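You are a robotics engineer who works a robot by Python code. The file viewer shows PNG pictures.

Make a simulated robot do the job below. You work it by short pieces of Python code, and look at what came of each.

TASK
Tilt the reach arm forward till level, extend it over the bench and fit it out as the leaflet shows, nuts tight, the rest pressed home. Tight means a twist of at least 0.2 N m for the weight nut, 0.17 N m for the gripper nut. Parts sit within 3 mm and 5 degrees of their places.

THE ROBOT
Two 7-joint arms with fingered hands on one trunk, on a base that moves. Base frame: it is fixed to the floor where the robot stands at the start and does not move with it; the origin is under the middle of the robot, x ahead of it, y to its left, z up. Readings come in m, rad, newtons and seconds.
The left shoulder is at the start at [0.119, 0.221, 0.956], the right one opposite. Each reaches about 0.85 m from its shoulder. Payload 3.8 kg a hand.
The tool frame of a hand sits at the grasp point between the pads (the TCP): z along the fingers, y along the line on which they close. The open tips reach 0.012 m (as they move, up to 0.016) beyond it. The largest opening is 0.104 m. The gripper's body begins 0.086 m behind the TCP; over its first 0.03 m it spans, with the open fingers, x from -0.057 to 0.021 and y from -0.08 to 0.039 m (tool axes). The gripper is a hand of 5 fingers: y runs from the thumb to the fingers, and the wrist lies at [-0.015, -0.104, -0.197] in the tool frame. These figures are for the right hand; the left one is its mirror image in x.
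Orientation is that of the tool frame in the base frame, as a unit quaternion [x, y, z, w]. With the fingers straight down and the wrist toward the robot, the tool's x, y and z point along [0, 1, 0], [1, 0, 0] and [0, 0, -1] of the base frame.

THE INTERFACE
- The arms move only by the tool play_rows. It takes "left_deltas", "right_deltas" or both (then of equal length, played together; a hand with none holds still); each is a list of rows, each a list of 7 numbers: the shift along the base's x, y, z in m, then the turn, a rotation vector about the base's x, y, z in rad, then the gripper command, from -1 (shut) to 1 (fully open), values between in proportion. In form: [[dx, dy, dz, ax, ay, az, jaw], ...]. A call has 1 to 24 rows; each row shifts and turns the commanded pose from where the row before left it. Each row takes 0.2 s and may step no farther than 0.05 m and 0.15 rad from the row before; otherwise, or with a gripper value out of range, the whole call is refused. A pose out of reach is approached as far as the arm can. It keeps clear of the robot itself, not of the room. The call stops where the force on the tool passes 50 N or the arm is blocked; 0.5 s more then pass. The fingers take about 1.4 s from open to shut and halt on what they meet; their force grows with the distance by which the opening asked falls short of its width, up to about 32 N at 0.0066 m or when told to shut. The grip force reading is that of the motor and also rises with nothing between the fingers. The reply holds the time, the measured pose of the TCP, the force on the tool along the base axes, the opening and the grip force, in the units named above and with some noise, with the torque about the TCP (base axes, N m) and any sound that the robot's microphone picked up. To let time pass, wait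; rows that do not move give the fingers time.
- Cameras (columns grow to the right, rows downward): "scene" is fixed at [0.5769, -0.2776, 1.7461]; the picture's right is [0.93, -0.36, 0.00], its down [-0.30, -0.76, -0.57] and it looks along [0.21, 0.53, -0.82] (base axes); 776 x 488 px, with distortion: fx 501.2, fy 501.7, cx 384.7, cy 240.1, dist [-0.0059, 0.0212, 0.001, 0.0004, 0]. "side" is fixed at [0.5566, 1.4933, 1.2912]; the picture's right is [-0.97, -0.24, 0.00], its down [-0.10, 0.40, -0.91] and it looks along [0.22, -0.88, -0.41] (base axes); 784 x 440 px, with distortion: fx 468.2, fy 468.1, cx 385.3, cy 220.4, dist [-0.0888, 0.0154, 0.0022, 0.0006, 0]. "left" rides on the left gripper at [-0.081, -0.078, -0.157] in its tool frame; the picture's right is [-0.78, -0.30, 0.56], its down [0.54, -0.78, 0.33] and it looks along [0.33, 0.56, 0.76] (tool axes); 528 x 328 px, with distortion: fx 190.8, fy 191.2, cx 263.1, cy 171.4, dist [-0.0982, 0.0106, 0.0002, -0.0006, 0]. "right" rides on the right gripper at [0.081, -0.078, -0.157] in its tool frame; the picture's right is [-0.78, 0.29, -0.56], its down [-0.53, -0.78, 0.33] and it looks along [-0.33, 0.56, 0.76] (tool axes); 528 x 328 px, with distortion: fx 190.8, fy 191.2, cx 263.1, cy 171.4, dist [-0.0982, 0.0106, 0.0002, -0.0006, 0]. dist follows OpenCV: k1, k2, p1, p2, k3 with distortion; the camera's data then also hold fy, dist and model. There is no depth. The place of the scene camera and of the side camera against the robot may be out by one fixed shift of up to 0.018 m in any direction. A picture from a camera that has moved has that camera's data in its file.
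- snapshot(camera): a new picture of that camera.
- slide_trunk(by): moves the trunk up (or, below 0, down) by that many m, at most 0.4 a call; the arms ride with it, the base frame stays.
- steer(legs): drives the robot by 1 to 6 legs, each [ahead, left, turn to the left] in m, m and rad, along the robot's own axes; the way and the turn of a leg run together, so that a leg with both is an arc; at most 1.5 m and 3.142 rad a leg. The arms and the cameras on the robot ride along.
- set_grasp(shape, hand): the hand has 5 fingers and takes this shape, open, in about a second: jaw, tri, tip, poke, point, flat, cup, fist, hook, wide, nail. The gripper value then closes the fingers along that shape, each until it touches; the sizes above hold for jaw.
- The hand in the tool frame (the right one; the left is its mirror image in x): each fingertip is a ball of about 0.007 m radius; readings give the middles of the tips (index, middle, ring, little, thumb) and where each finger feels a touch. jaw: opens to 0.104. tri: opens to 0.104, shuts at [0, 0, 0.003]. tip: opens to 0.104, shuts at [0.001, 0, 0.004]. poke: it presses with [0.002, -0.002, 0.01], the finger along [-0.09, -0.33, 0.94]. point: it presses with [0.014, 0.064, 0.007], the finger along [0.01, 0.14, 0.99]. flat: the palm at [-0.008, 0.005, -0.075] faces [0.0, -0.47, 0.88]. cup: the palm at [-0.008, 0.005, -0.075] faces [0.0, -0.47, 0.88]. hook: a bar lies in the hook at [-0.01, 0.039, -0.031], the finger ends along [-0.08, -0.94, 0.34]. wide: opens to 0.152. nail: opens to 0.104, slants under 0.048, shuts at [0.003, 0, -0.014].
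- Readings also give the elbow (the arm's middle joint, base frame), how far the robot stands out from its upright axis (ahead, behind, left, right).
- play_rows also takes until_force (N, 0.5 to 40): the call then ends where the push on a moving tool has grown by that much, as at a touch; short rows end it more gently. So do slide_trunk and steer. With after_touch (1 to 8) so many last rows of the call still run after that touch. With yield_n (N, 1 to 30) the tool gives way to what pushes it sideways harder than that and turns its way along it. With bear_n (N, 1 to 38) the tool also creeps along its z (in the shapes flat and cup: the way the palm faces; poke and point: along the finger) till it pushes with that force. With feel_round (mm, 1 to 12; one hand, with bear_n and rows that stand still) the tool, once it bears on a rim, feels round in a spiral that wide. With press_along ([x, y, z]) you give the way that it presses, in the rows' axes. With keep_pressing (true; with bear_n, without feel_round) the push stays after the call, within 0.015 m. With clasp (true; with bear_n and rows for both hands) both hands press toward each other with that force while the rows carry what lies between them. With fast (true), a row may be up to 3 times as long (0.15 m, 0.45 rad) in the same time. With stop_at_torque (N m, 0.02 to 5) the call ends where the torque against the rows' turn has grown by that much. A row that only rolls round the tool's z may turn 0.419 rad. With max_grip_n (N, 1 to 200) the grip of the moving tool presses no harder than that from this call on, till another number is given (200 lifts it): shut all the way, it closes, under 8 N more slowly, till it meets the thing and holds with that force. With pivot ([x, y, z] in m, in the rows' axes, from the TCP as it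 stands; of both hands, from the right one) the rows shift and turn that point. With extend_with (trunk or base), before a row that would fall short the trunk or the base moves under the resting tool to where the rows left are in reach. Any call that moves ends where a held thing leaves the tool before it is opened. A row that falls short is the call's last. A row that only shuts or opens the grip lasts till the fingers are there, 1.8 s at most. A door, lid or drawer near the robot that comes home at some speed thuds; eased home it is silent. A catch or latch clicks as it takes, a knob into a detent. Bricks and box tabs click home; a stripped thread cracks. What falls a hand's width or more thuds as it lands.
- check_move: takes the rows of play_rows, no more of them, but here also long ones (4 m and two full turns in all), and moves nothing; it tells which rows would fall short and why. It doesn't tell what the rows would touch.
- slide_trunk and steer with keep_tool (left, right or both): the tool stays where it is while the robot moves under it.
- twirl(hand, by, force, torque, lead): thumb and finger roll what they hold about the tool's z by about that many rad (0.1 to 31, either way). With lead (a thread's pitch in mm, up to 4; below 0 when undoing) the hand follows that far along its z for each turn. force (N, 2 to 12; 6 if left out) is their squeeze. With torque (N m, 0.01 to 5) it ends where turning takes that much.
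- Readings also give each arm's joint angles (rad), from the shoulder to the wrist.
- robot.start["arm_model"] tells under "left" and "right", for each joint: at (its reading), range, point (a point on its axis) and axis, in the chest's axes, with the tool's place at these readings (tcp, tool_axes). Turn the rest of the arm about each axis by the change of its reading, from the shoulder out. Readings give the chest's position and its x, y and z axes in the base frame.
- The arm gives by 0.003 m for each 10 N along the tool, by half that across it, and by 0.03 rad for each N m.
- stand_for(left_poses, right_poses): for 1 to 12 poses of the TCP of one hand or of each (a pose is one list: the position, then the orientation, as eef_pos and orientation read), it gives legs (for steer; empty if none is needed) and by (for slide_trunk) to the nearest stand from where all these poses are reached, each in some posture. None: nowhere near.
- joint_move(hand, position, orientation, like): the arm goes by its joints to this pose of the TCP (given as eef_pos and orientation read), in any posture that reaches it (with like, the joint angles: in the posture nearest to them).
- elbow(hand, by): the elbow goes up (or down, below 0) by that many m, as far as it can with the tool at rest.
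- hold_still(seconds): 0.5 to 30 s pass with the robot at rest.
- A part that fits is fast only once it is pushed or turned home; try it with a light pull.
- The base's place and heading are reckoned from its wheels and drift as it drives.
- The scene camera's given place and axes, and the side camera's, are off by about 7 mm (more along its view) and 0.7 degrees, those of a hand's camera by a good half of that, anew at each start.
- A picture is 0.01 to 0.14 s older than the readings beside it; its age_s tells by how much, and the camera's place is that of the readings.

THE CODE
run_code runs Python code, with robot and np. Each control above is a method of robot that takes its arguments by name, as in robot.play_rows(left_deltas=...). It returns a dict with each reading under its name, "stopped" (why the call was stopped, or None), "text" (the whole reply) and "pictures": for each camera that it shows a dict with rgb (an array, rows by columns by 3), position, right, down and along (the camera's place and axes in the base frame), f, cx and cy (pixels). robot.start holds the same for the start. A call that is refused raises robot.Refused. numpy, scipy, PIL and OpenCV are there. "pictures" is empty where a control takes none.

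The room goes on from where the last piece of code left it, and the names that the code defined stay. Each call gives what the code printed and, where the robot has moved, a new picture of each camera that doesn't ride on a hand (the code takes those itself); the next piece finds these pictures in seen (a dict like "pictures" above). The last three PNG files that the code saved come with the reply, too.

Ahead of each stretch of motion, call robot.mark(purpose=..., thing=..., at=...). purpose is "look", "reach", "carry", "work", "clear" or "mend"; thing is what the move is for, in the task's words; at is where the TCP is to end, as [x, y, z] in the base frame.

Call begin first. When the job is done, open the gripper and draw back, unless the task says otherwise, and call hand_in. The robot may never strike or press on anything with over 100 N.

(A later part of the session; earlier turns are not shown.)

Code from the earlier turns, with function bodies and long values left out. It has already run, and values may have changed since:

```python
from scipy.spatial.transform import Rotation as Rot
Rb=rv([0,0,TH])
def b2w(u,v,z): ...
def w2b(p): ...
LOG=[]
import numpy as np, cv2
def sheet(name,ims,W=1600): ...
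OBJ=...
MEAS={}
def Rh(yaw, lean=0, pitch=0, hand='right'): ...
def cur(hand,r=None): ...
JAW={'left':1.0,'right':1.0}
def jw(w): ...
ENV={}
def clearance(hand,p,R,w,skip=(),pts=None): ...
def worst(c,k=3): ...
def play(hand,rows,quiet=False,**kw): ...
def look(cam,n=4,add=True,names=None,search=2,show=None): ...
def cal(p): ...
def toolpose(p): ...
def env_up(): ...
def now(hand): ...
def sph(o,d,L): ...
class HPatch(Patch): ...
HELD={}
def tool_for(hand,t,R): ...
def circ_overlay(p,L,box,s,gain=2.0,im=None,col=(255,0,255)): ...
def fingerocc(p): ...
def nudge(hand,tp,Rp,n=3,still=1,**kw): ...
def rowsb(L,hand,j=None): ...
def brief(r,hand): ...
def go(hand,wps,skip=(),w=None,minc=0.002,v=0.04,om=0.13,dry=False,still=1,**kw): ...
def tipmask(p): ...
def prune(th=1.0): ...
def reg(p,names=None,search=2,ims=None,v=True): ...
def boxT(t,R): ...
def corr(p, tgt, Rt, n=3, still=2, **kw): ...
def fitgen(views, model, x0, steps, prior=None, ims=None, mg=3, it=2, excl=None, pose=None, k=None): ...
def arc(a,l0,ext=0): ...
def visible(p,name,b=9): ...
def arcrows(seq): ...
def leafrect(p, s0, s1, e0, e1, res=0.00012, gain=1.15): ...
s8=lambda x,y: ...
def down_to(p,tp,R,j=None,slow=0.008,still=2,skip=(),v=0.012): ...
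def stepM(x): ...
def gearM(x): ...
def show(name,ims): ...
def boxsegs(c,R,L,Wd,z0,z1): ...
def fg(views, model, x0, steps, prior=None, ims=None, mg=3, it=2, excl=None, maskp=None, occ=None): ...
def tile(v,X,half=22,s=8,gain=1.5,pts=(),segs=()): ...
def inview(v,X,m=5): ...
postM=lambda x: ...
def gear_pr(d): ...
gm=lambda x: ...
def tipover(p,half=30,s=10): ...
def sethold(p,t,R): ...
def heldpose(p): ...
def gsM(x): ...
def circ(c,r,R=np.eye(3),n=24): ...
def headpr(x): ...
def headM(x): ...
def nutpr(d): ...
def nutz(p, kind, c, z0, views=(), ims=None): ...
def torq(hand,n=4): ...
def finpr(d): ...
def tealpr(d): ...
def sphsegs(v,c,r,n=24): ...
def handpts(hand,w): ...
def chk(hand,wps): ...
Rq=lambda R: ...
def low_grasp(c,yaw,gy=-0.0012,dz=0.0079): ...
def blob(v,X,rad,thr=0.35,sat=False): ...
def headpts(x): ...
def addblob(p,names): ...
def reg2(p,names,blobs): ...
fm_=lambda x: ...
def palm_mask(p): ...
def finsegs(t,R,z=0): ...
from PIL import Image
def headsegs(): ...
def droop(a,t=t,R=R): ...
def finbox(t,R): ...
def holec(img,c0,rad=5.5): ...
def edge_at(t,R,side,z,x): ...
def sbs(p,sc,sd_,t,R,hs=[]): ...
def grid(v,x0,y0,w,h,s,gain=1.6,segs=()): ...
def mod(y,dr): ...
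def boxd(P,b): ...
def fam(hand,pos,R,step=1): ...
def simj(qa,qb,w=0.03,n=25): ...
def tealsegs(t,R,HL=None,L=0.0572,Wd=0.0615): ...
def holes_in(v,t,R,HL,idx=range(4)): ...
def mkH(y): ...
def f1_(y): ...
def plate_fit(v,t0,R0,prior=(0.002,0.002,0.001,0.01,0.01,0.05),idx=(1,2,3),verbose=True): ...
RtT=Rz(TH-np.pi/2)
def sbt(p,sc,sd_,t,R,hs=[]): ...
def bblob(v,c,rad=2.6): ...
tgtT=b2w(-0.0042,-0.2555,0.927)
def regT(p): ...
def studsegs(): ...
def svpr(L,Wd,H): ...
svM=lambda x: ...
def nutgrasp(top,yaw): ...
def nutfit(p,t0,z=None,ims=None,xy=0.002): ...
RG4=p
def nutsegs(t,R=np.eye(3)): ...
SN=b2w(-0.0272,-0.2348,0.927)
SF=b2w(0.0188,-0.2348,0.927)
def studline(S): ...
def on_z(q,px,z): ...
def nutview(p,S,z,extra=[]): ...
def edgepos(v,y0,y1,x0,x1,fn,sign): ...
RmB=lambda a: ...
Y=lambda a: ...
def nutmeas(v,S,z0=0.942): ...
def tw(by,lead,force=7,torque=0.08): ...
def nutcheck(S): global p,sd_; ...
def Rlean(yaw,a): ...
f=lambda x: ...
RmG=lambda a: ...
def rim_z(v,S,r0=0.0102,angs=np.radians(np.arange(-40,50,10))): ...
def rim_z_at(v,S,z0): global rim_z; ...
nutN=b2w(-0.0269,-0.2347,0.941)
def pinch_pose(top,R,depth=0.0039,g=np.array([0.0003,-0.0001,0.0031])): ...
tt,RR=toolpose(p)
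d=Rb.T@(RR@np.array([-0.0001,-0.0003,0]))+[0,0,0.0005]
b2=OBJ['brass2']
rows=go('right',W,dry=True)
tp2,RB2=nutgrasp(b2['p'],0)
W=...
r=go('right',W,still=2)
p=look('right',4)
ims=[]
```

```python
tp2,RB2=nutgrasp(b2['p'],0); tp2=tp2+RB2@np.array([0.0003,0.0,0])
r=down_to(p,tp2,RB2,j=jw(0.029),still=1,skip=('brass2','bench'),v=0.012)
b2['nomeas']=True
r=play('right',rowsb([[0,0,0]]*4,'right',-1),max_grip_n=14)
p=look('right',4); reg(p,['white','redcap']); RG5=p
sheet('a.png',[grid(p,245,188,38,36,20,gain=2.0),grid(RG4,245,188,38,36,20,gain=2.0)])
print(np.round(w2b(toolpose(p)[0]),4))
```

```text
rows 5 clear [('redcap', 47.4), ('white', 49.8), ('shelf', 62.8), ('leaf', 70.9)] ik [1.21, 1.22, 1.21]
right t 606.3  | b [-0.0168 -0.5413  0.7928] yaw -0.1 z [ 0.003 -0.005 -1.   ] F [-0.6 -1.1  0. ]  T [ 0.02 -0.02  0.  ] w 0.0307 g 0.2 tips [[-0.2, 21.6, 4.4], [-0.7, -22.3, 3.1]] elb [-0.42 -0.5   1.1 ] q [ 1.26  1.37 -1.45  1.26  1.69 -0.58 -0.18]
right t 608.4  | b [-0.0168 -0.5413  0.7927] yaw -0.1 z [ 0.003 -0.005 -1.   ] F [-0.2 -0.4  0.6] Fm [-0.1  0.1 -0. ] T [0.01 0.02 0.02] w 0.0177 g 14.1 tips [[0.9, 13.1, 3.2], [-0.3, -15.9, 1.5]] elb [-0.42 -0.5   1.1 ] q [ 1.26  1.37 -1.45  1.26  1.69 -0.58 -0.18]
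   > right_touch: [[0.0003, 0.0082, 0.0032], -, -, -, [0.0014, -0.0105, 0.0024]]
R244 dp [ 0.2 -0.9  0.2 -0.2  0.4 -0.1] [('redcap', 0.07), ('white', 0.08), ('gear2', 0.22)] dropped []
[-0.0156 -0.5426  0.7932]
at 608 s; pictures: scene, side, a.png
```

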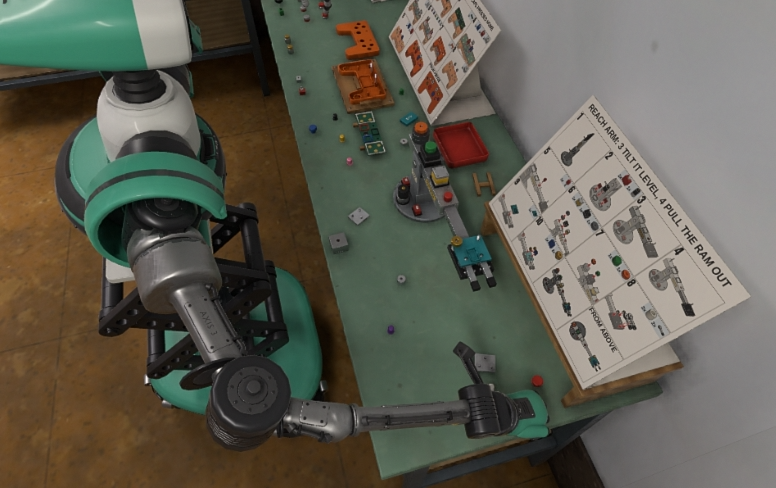

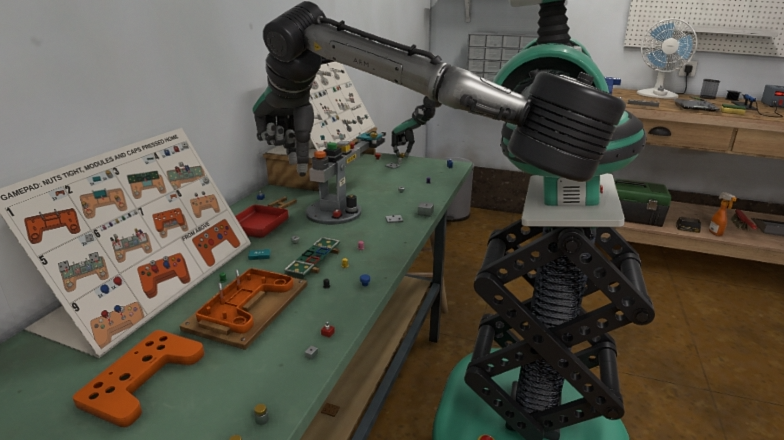

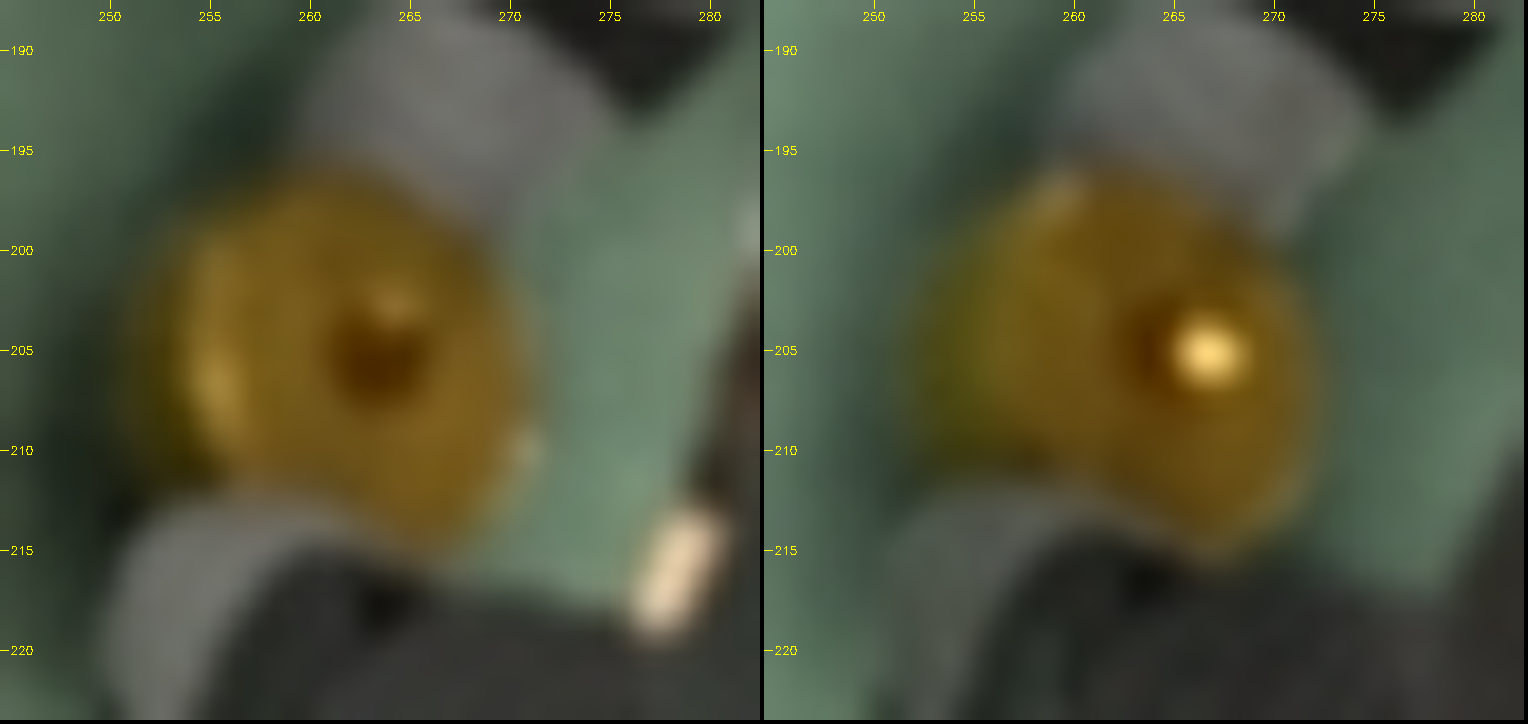

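```python
import inspect
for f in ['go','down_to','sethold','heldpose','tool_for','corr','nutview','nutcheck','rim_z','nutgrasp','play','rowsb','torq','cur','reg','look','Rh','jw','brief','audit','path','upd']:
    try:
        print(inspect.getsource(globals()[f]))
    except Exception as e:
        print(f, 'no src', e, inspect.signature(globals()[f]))
print(cur('right'), JAW)
print(SF, w2b(SF) if True else None)
```

```text
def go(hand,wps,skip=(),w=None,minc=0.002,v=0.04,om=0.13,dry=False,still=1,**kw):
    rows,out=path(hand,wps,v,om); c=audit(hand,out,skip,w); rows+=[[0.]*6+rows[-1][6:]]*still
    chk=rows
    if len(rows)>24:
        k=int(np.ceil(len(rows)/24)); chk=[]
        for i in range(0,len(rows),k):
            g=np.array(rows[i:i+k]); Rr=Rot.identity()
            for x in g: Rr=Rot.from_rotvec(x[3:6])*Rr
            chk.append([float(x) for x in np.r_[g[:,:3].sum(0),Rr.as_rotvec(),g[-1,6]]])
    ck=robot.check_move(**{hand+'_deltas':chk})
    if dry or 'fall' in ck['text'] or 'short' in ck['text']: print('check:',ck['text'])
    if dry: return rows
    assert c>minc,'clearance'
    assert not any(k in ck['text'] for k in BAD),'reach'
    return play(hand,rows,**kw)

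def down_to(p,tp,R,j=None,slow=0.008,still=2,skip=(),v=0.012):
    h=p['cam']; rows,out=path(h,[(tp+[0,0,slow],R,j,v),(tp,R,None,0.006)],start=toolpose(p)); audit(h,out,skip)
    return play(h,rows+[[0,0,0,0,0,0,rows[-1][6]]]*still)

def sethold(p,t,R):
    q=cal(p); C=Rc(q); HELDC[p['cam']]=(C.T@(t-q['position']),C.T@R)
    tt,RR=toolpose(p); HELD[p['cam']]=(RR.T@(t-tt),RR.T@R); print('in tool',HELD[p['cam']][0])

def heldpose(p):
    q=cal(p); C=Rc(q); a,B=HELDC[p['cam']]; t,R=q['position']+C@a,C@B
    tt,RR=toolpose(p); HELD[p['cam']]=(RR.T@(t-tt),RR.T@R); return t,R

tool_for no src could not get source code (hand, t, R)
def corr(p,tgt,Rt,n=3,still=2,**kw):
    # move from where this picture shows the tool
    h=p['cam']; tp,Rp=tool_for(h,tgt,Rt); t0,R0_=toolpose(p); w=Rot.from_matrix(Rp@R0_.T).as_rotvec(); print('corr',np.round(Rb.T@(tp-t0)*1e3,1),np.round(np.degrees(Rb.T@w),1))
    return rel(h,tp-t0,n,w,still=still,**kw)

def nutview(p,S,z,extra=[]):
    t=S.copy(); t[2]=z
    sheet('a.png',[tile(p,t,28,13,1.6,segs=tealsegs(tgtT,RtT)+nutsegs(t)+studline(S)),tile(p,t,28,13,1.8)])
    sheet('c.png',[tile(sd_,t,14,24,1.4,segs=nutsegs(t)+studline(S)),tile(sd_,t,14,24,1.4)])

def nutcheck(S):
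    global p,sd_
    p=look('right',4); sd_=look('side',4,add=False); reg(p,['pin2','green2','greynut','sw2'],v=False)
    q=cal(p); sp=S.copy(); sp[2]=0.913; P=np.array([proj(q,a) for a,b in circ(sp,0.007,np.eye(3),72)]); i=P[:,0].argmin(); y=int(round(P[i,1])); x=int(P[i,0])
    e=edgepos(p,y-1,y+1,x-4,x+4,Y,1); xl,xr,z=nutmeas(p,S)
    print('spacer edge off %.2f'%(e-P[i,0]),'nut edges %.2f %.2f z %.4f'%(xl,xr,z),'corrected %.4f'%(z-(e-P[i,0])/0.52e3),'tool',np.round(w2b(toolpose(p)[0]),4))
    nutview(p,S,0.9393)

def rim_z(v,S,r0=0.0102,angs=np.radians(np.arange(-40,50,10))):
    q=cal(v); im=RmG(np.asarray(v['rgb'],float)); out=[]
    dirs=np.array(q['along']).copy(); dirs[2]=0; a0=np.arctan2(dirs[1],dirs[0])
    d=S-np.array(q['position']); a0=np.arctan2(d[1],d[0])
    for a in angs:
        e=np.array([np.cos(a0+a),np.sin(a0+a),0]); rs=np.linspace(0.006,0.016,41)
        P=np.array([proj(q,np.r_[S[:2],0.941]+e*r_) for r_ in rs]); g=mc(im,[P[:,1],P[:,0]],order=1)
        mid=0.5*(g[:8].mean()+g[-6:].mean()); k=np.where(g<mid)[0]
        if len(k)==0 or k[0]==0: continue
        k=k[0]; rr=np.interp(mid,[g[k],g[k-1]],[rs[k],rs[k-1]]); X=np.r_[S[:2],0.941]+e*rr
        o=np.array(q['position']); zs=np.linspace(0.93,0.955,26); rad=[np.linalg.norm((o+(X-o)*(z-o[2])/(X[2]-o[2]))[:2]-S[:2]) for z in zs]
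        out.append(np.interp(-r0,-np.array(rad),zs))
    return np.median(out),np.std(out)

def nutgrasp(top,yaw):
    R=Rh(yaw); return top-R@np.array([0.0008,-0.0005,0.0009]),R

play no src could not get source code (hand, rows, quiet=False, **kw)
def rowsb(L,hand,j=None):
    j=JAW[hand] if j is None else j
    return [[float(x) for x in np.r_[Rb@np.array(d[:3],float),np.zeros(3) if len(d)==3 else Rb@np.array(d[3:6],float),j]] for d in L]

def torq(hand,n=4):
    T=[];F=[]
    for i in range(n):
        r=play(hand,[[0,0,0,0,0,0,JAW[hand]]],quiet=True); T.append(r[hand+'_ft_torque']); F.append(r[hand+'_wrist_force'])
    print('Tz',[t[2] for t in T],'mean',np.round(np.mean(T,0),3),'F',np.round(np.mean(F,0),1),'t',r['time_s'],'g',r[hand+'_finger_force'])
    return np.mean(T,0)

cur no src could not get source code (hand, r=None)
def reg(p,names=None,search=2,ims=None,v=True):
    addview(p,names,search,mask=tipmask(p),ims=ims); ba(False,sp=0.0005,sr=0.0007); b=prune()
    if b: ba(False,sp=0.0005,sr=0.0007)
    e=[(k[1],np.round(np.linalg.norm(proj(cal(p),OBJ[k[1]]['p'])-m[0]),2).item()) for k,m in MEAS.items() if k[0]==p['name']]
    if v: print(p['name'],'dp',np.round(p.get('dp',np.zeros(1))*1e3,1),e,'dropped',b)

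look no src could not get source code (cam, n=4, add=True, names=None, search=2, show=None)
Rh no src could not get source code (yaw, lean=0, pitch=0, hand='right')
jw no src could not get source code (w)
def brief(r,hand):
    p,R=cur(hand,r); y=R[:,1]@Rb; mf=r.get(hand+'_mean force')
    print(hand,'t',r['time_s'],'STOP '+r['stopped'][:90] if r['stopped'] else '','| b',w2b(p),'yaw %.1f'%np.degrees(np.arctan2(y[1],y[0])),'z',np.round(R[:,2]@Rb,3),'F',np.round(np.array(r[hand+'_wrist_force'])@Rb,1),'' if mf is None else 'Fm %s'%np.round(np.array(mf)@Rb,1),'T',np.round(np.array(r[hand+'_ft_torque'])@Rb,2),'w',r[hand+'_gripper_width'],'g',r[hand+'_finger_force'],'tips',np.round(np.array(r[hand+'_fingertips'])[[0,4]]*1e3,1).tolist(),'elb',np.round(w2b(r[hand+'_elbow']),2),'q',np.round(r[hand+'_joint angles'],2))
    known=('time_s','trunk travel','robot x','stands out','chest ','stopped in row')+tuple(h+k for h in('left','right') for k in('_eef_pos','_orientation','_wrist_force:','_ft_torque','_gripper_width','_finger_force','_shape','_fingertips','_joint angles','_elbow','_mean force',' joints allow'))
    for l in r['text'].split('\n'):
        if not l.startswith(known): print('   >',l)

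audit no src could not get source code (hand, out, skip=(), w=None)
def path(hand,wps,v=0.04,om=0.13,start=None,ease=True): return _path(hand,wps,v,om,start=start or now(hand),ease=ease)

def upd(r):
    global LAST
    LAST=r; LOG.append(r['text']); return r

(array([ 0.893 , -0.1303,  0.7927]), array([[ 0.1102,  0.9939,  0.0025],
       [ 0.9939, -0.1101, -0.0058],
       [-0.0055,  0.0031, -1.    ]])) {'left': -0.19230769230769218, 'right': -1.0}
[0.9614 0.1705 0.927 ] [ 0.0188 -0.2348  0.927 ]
at 608 s; pictures: none, as the robot has not moved
```

```python
p=look('right',4); reg(p,['white','redcap','purple'])
t=on_z(cal(p),[263.4,205.6],0.7932); print(np.round(w2b(t),4), np.round(w2b(toolpose(p)[0]),4))
sethold(p,t,np.eye(3))
OBJ['brass2']['gone']=True
sheet('a.png',[tile(p,t,28,13,1.6,segs=nutsegs(t)),tile(p,t,28,13,1.8)])
print(HELD['right'])
print(LOG[-1])
print([k for k in ENV] if isinstance(ENV,dict) else len(ENV))
```

```text
R245 dp [ 0.2 -0.9  0.1 -0.3 -0.1 -0.2] [('redcap', 0.07), ('white', 0.06)] dropped [('R244', 'gear2'), ('R245', 'gear2')]
[-0.0151 -0.5421  0.7932] [-0.0155 -0.5426  0.7931]
in tool [ 0.0005  0.0004 -0.0001]
(array([ 0.0005,  0.0004, -0.0001]), array([[ 0.1098,  0.9939, -0.0049],
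       [ 0.994 , -0.1097,  0.0025],
       [ 0.002 , -0.0052, -1.    ]]))
time_s: 608.4
left_eef_pos: [0.8558, 0.844, 1.0604]
left_orientation: [0.944, 0.33, 0.0, -0.003]
left_wrist_force: [0.3, 0.2, -0.6]
left_mean force: [0.25, -0.19, 0.01]
left_ft_torque: [0.02, 0.01, -0.02]
left_gripper_width: 0.0429
left_finger_force: 0.1
left_shape: tip
left_fingertips: [[0.0002, 0.0275, 0.004], [0.0079, -0.0048, -0.047], [0.0247, -0.0073, -0.0553], [0.0357, -0.0084, -0.0624], [-0.0005, -0.0292, 0.0032]]
left_joint angles: [1.278, 1.768, -0.841, 1.855, 2.126, -1.312, -0.66]
left_elbow: [0.489, 0.9789, 1.1701]
right_eef_pos: [0.893, -0.1303, 0.7927]
right_orientation: [0.745, 0.667, -0.001, 0.003]
right_wrist_force: [-0.2, -0.4, 0.6]
right_mean force: [-0.07, 0.1, -0.04]
right_ft_torque: [0.01, 0.02, 0.02]
right_gripper_width: 0.0177
right_finger_force: 14.1
right_shape: tip
right_fingertips: [[0.0009, 0.0131, 0.0032], [-0.0085, -0.0034, -0.0571], [-0.0251, -0.0064, -0.0635], [-0.0361, -0.0071, -0.0697], [-0.0003, -0.0159, 0.0015]]
right_touch: [[0.0003, 0.0082, 0.0032], -, -, -, [0.0014, -0.0105, 0.0024]]
right_joint angles: [1.258, 1.367, -1.454, 1.26, 1.693, -0.579, -0.176]
right_elbow: [0.4961, -0.0412, 1.1022]
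right joints allow a turn about the tool's z of: [0.0, -0.873]
trunk travel left (down, up): [-0.215, 0.241]
robot x, y, heading: [0.4058, 0.4735, -0.097]
stands out: [0.584, 0.386, 0.57, 0.616]
chest position: [0.4227, 0.4711, 1.1442]
chest axes: [[0.9838, -0.0964, -0.1509], [0.0975, 0.9952, 0.0], [0.1502, -0.0148, 0.9885]]
['bench', 'shelf', 'tray', 'pinblock', 'gamepad', 'tower', 'boom', 'ram', 'headp', 'post', 'base', 'rims', 'step', 'pinhead', 'shell', 'gear', 'studN', 'pivN', 'gN0', 'gN1', 'studF', 'pivF', 'gF0', 'gF1', 'f1arm', 'f1g', 'f1g2', 'f2arm', 'f2g', 'f2g2', 'tealp', 'ssk', 'nutN']
at 608 s; pictures: a.png
```

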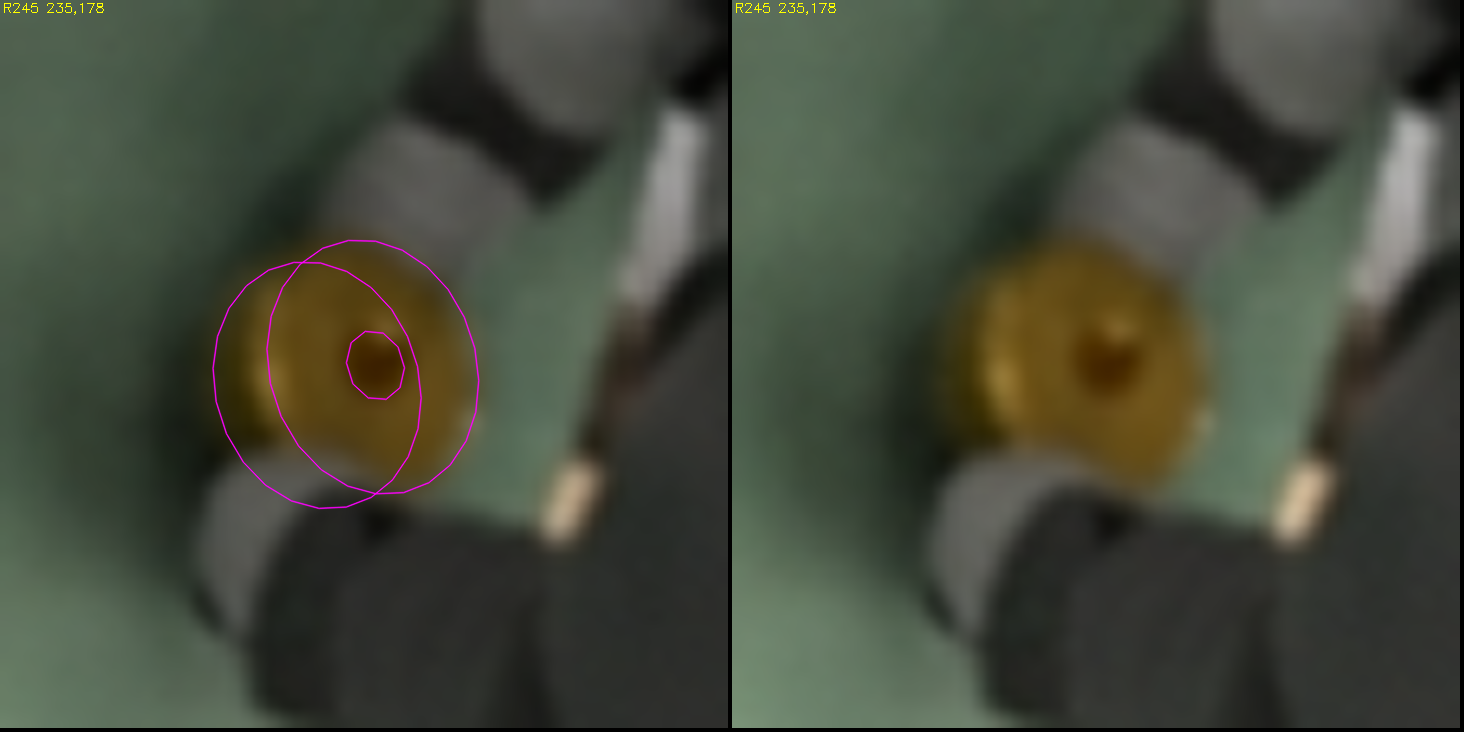

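```python
Rz=lambda d: Rot.from_euler('z',d,degrees=True).as_matrix()
Rn2=Rz(-10)
hov=SF.copy(); hov[2]=0.962
tp,Rp=tool_for('right',hov,Rn2); print(np.round(w2b(tp),4), np.round(Rp[:,2]@Rb,4))
p0,R0=cur('right')
wps=[(p0+[0,0,0.03],R0,None,0.015),(b2w(-0.014,-0.50,0.92),Rh(-2),None),(b2w(-0.005,-0.41,0.985),Rh(-5),None),(b2w(0.015,-0.27,0.985),Rp,None),(tp,Rp,None,0.015)]
rows=go('right',wps,dry=True); print(len(rows))
```

```text
[ 0.0183 -0.2352  0.9619] [ 0.0016 -0.0053 -1.    ]
rows 16 clear [('bench', 6.5), ('studF', 9.6), ('tealp', 24.0), ('nutN', 25.7)] ik [1.23, 1.1, 0.87, 0.71, 0.66, 0.66, 0.66]
check: every row is in reach
right fingertips at the last pose, as now bent (base frame): [[0.974, 0.167, 0.959], [0.956, 0.163, 1.019], [0.948, 0.147, 1.026], [0.944, 0.137, 1.032], [0.946, 0.174, 0.96]]
17
at 608 s; pictures: scene, side
```

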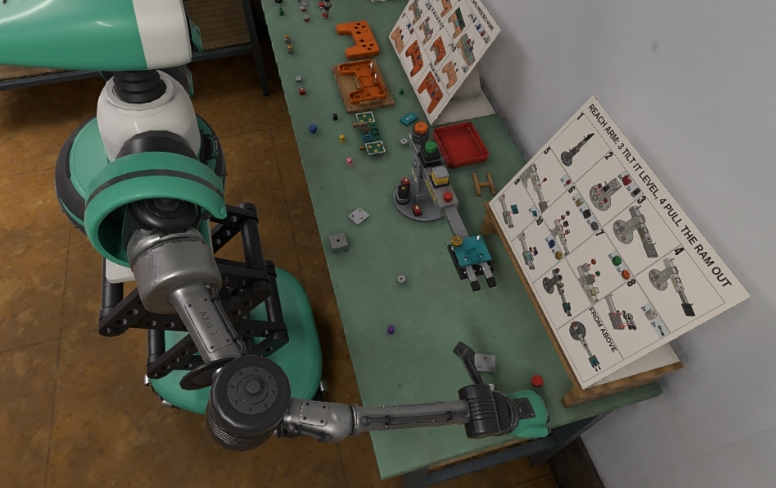

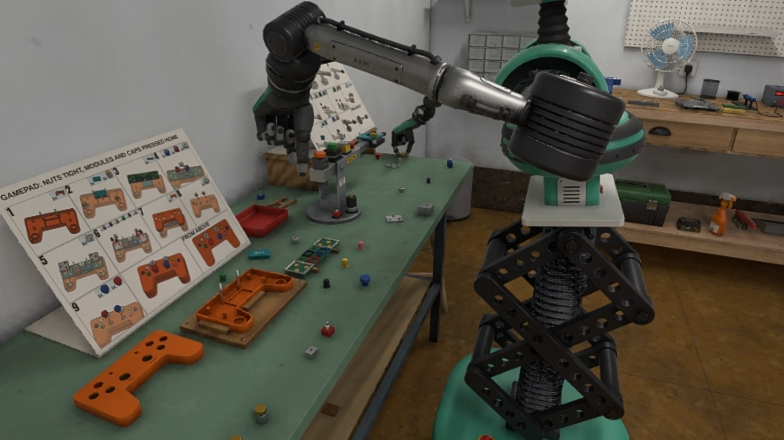

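```python
robot.mark(purpose='carry',thing='second brass gripper nut',at=[float(x) for x in tp-[0,0,0.018]])
r=go('right',wps,still=2); brief(r,'right')
p=look('right',4); sd_=look('side',4,add=False); reg(p,['pin2','green2','greynut','sw2'])
t,R=heldpose(p); print('nut',np.round(w2b(t),4),'target',np.round(w2b(SF),4))
nutview(p,SF,0.962)
```

```text
rows 16 clear [('bench', 6.5), ('studF', 9.6), ('tealp', 24.0), ('nutN', 25.7)] ik [1.23, 1.1, 0.87, 0.71, 0.66, 0.66, 0.66]
right t 612.2  | b [ 0.0179 -0.235   0.9623] yaw -9.9 z [ 0.001 -0.004 -1.   ] F [ 0.6  0.1 -0.1] Fm [ 0.4 -0.2 -0.5] T [-0.02 -0.02 -0.01] w 0.0177 g 14.0 tips [[0.9, 13.1, 3.2], [-0.3, -15.9, 1.5]] elb [-0.33 -0.45  1.12] q [ 1.61  1.04 -1.36  1.86  1.   -1.34  1.02]
   > right_touch: [[-0.0002, 0.0095, 0.0014], -, -, -, [0.001, -0.0102, 0.0021]]
right t 612.2  | b [ 0.0179 -0.235   0.9623] yaw -9.9 z [ 0.001 -0.004 -1.   ] F [ 0.6  0.1 -0.1] Fm [ 0.4 -0.2 -0.5] T [-0.02 -0.02 -0.01] w 0.0177 g 14.0 tips [[0.9, 13.1, 3.2], [-0.3, -15.9, 1.5]] elb [-0.33 -0.45  1.12] q [ 1.61  1.04 -1.36  1.86  1.   -1.34  1.02]
   > right_touch: [[-0.0002, 0.0095, 0.0014], -, -, -, [0.001, -0.0102, 0.0021]]
R246 dp [ 0.2 -0.  -0.4 -0.3 -0.4  0.4] [('greynut', 0.23), ('pin2', 0.12)] dropped [('R246', 'sw2')]
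nut [ 0.0188 -0.2359  0.9625] target [ 0.0188 -0.2348  0.927 ]
at 612 s; pictures: scene, side, a.png, c.png
```

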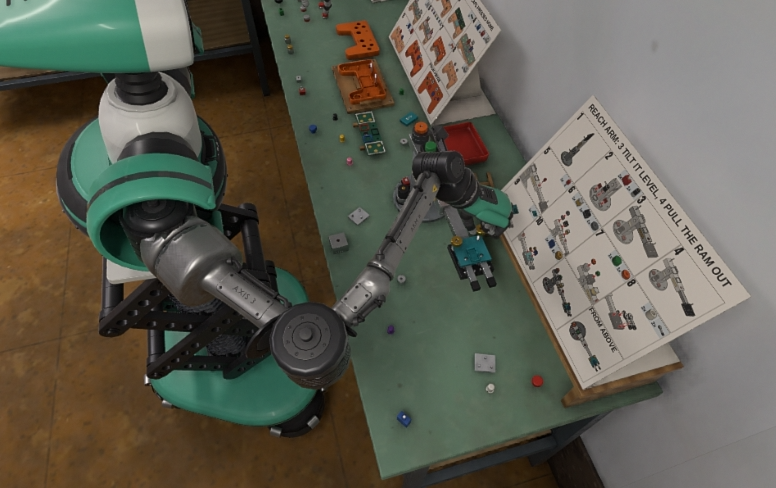

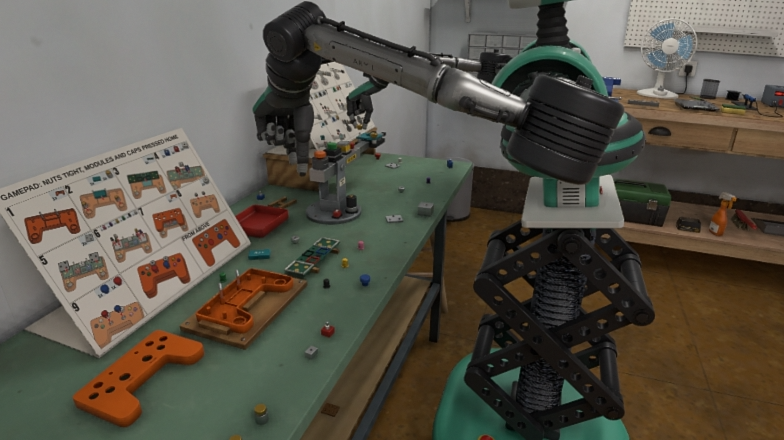

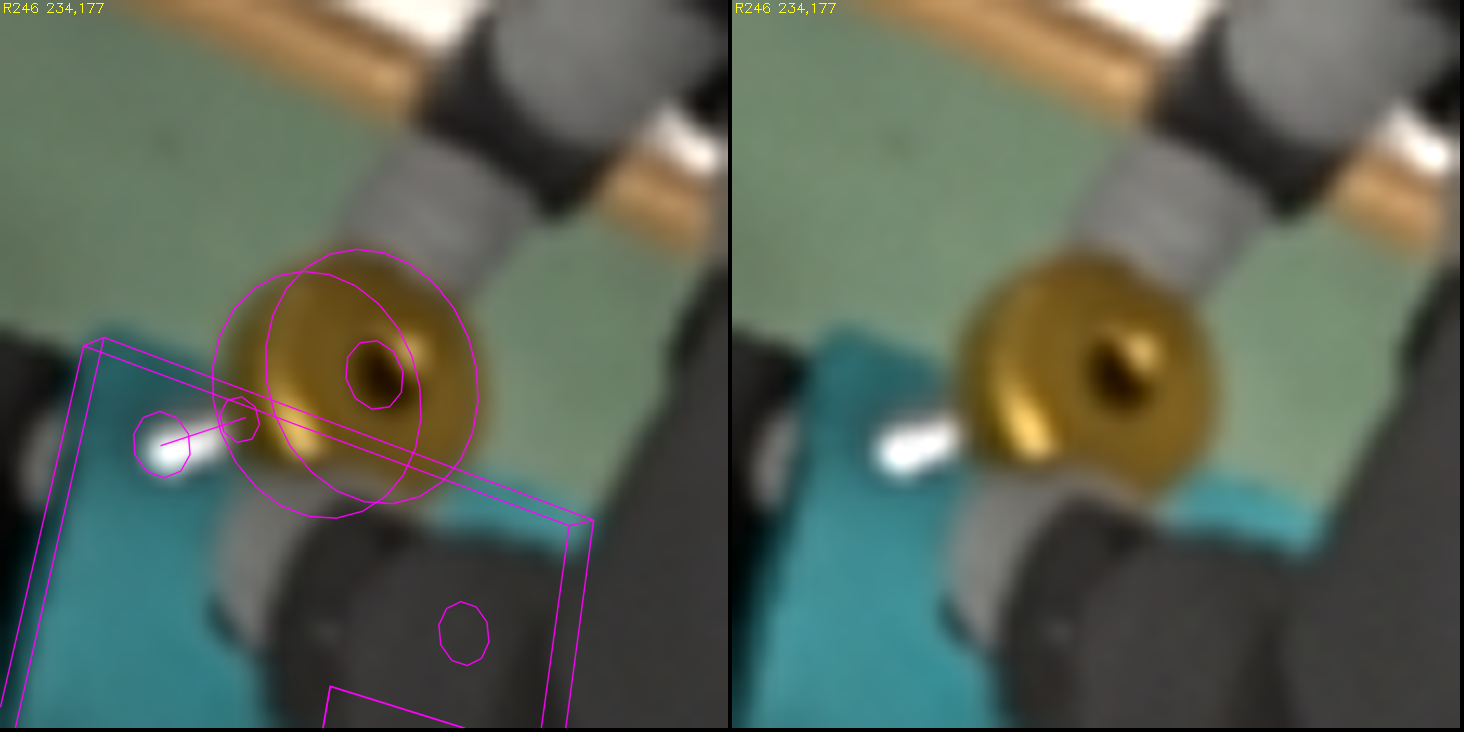

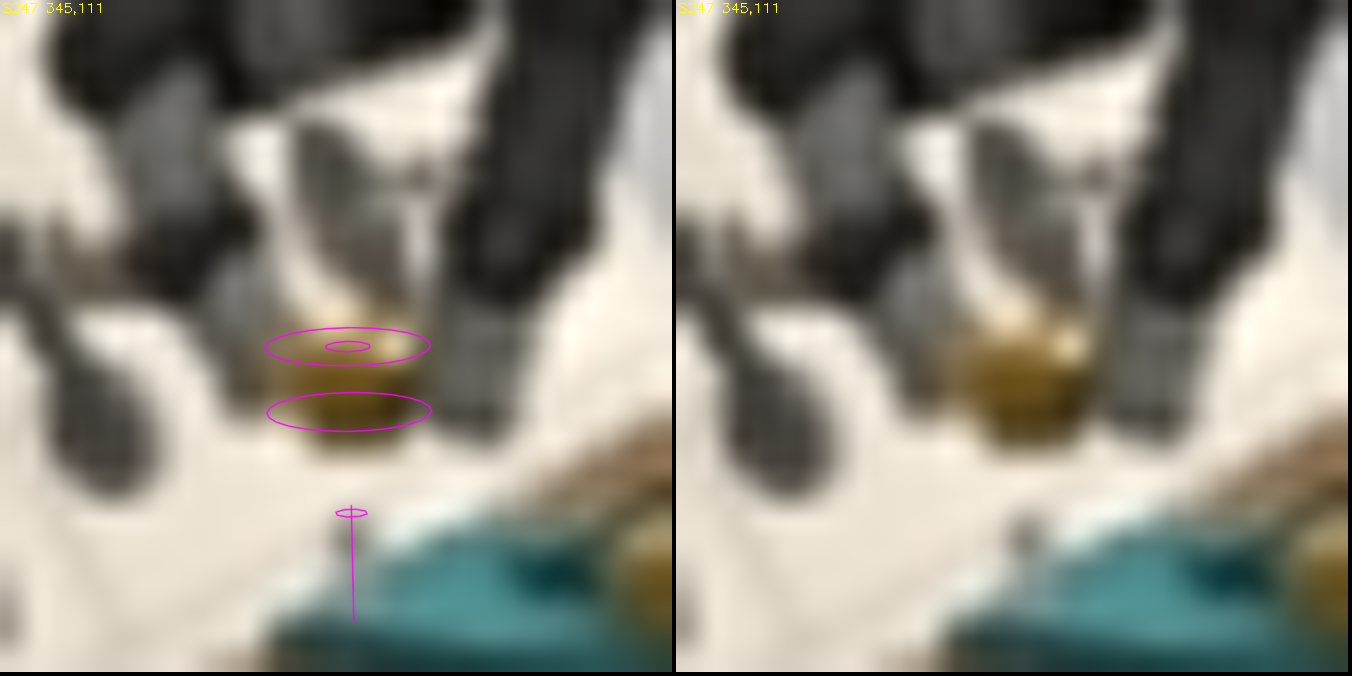

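```python
c=SF.copy(); c[2]=0.927
tn=SN.copy() if 'SN' in globals() else None
print(tn is not None and w2b(tn))
tn[2]=0.941
sheet('a.png',[tile(p,tgtT,55,7,1.8,segs=tealsegs(tgtT,RtT)+studline(SF)+nutsegs(tn)),tile(p,tgtT,55,7,1.8)])
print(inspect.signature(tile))
from PIL import Image
Image.fromarray(np.asarray(p['rgb']).astype(np.uint8)).resize((1056,656),Image.LANCZOS).save('b.png')
```

```text
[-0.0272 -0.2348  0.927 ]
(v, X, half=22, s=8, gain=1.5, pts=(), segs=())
at 612 s; pictures: a.png, b.png
```

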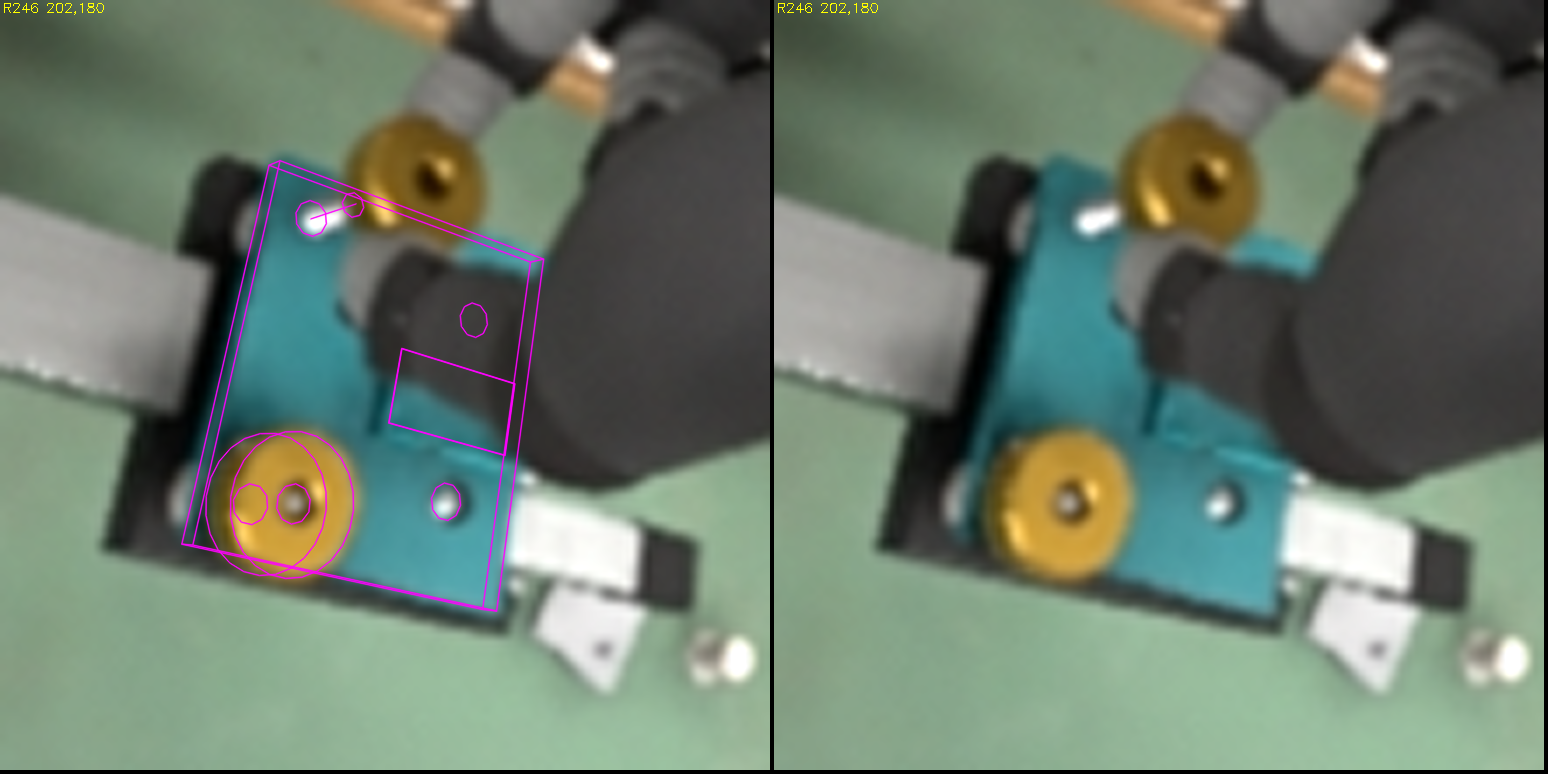

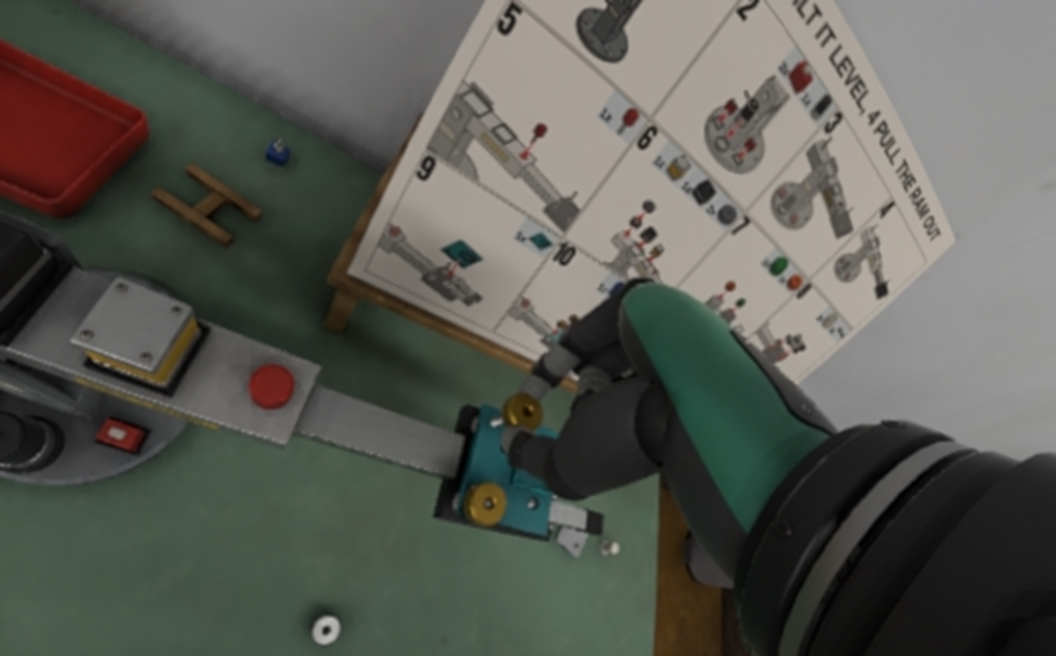

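```python
SF2=SF+Rb@np.array([-0.0001,-0.0004,0])
tg=SF2.copy(); tg[2]=0.951
r=corr(p,tg,Rn2,n=3,still=2); brief(r,'right')
p=look('right',4); sd_=look('side',4,add=False); reg(p,['pin2','green2','greynut','sw2'])
t,R=heldpose(p); print('nut',np.round(w2b(t),4),'target',np.round(w2b(SF2),4))
sheet('a.png',[tile(p,tgtT,55,7,1.8,segs=tealsegs(tgtT,RtT)+studline(SF)+nutsegs(tn)+nutsegs(np.r_[SF[:2],t[2]])),tile(p,tgtT,55,7,1.8)])
sheet('c.png',[tile(sd_,t,14,24,1.4,segs=nutsegs(np.r_[SF[:2],t[2]])+studline(SF)),tile(sd_,t,14,24,1.4)])
```

```text
corr [ -0.1   0.7 -11.5] [-0.2 -0.1 -0.2]
right t 613.3  | b [ 0.0182 -0.2353  0.9486] yaw -9.9 z [-0.    -0.003 -1.   ] F [0.2 0.1 0.3] Fm [ 0.  -0.3  0.2] T [0.01 0.   0.  ] w 0.0177 g 14.3 tips [[0.9, 13.1, 3.2], [-0.3, -15.9, 1.5]] elb [-0.34 -0.45  1.12] q [ 1.59  1.04 -1.37  1.86  0.98 -1.32  1.03]
   > right_touch: [[0.0002, 0.0087, 0.0035], -, -, -, [0.0, -0.0099, 0.0008]]
right t 613.3  | b [ 0.0182 -0.2353  0.9486] yaw -9.9 z [-0.    -0.003 -1.   ] F [0.2 0.1 0.3] Fm [ 0.  -0.3  0.2] T [0.01 0.   0.  ] w 0.0177 g 14.3 tips [[0.9, 13.1, 3.2], [-0.3, -15.9, 1.5]] elb [-0.34 -0.45  1.12] q [ 1.59  1.04 -1.37  1.86  0.98 -1.32  1.03]
   > right_touch: [[0.0002, 0.0087, 0.0035], -, -, -, [0.0, -0.0099, 0.0008]]
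R248 dp [-0.  0.  0.  0.  0.  0.] [('sw2', 0.0)] dropped [('R248', 'pin2')]
nut [ 0.021  -0.2342  0.9493] target [ 0.0187 -0.2352  0.927 ]
at 613 s; pictures: scene, side, a.png, c.png
```

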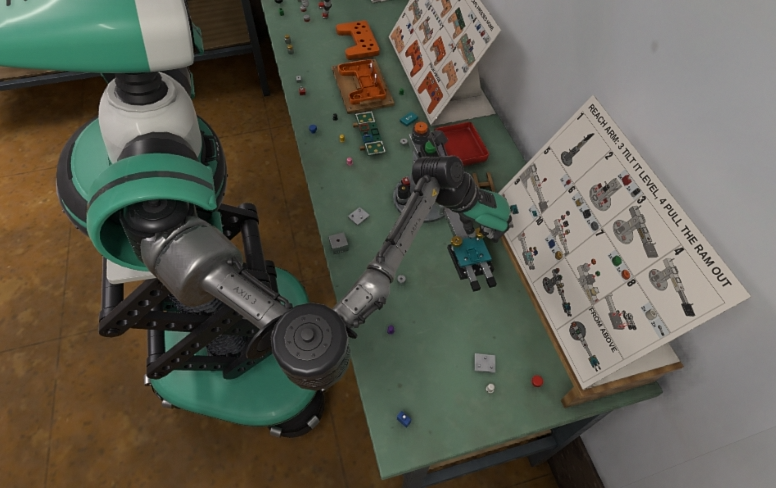

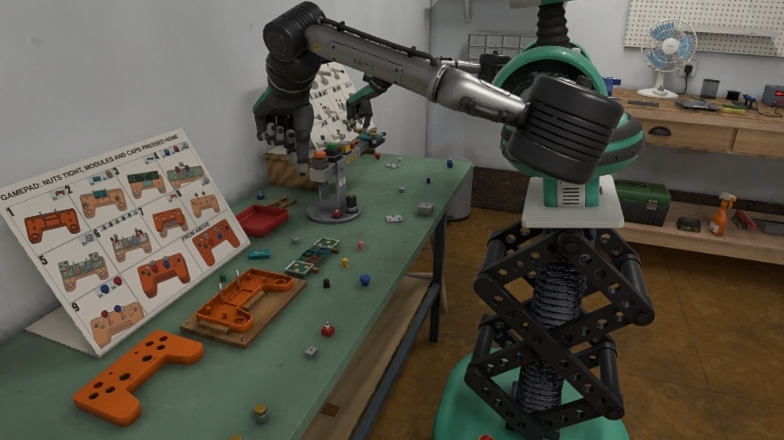

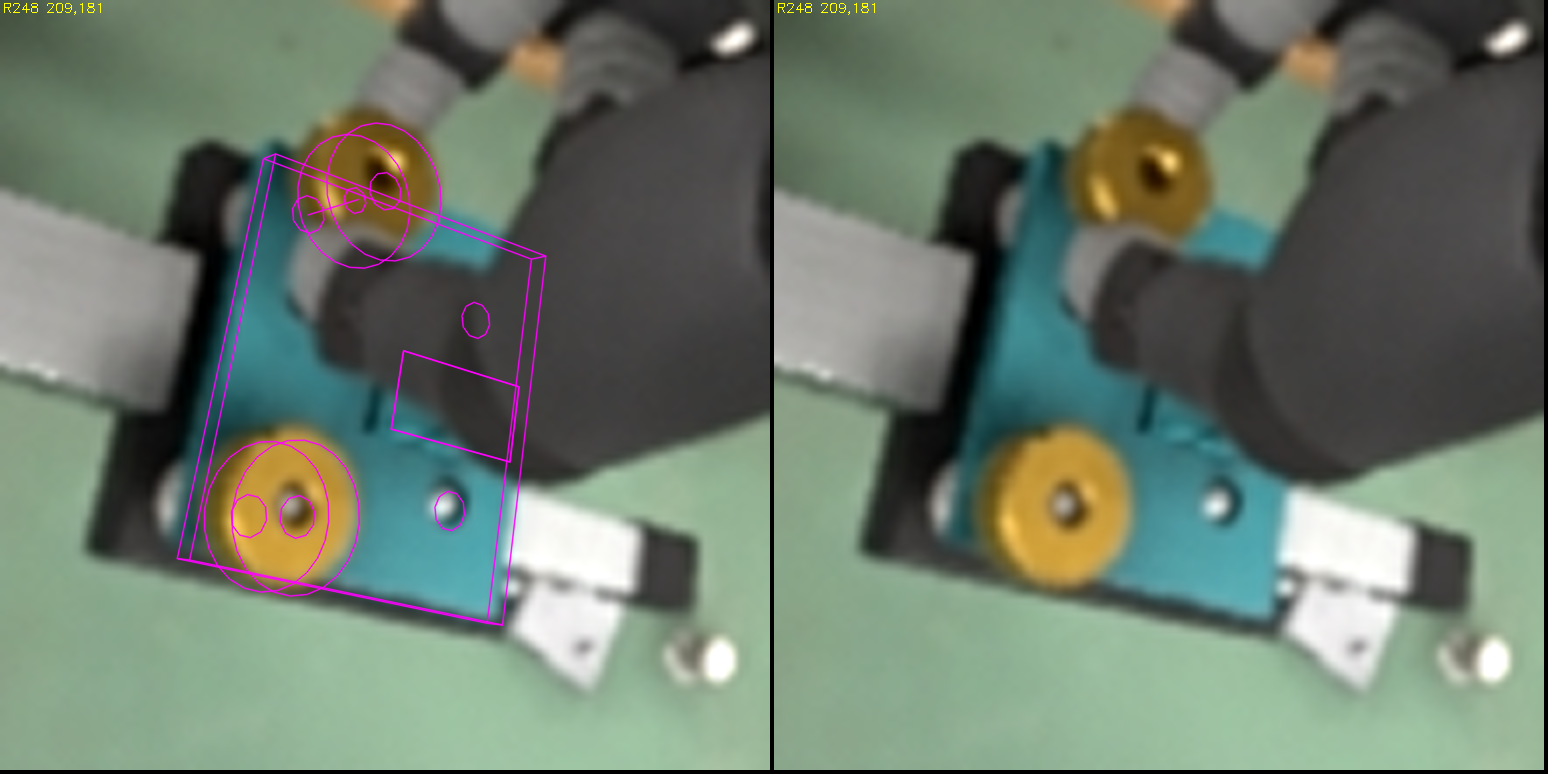

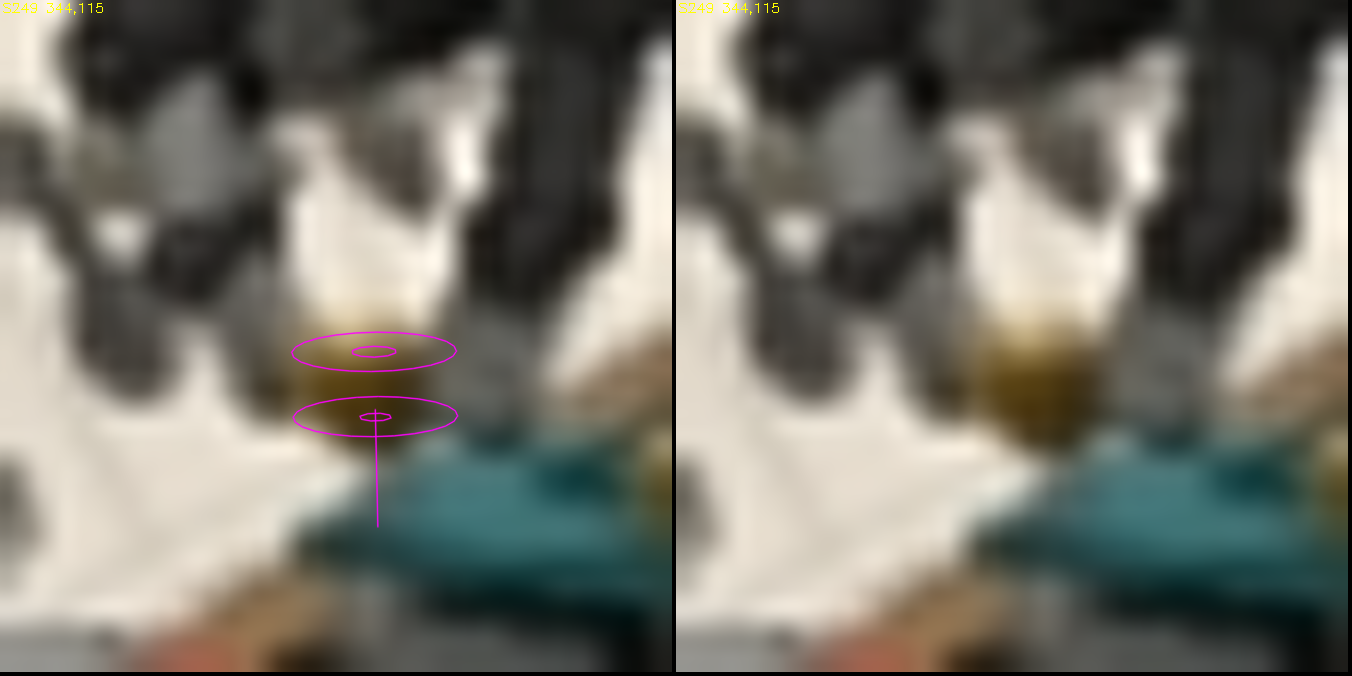

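```python
for k in [k for k in MEAS if k[0]==p['name']]: del MEAS[k]
p=look('right',6); reg(p,['pin2','green2','greynut','sw2'],search=3)
t,R=heldpose(p); print('nut',np.round(w2b(t),4),'target',np.round(w2b(SF2),4), 'tool',np.round(w2b(toolpose(p)[0]),4))
sheet('a.png',[tile(p,tgtT,55,7,1.8,segs=tealsegs(tgtT,RtT)+studline(SF)+nutsegs(tn)+nutsegs(np.r_[SF[:2],t[2]])),tile(p,tgtT,55,7,1.8)])
sheet('b.png',[tile(p,OBJ[n]['p'],16,10,1.6,pts=[OBJ[n]['p']]) for n in ['pin2','greynut','sw2']])
```

```text
R250 dp [-0.  0.  0.  0.  0.  0.] [('sw2', 0.0)] dropped [('R250', 'pin2')]
nut [ 0.021  -0.2342  0.9493] target [ 0.0187 -0.2352  0.927 ] tool [ 0.0205 -0.2346  0.9492]
at 613 s; pictures: a.png, b.png
```

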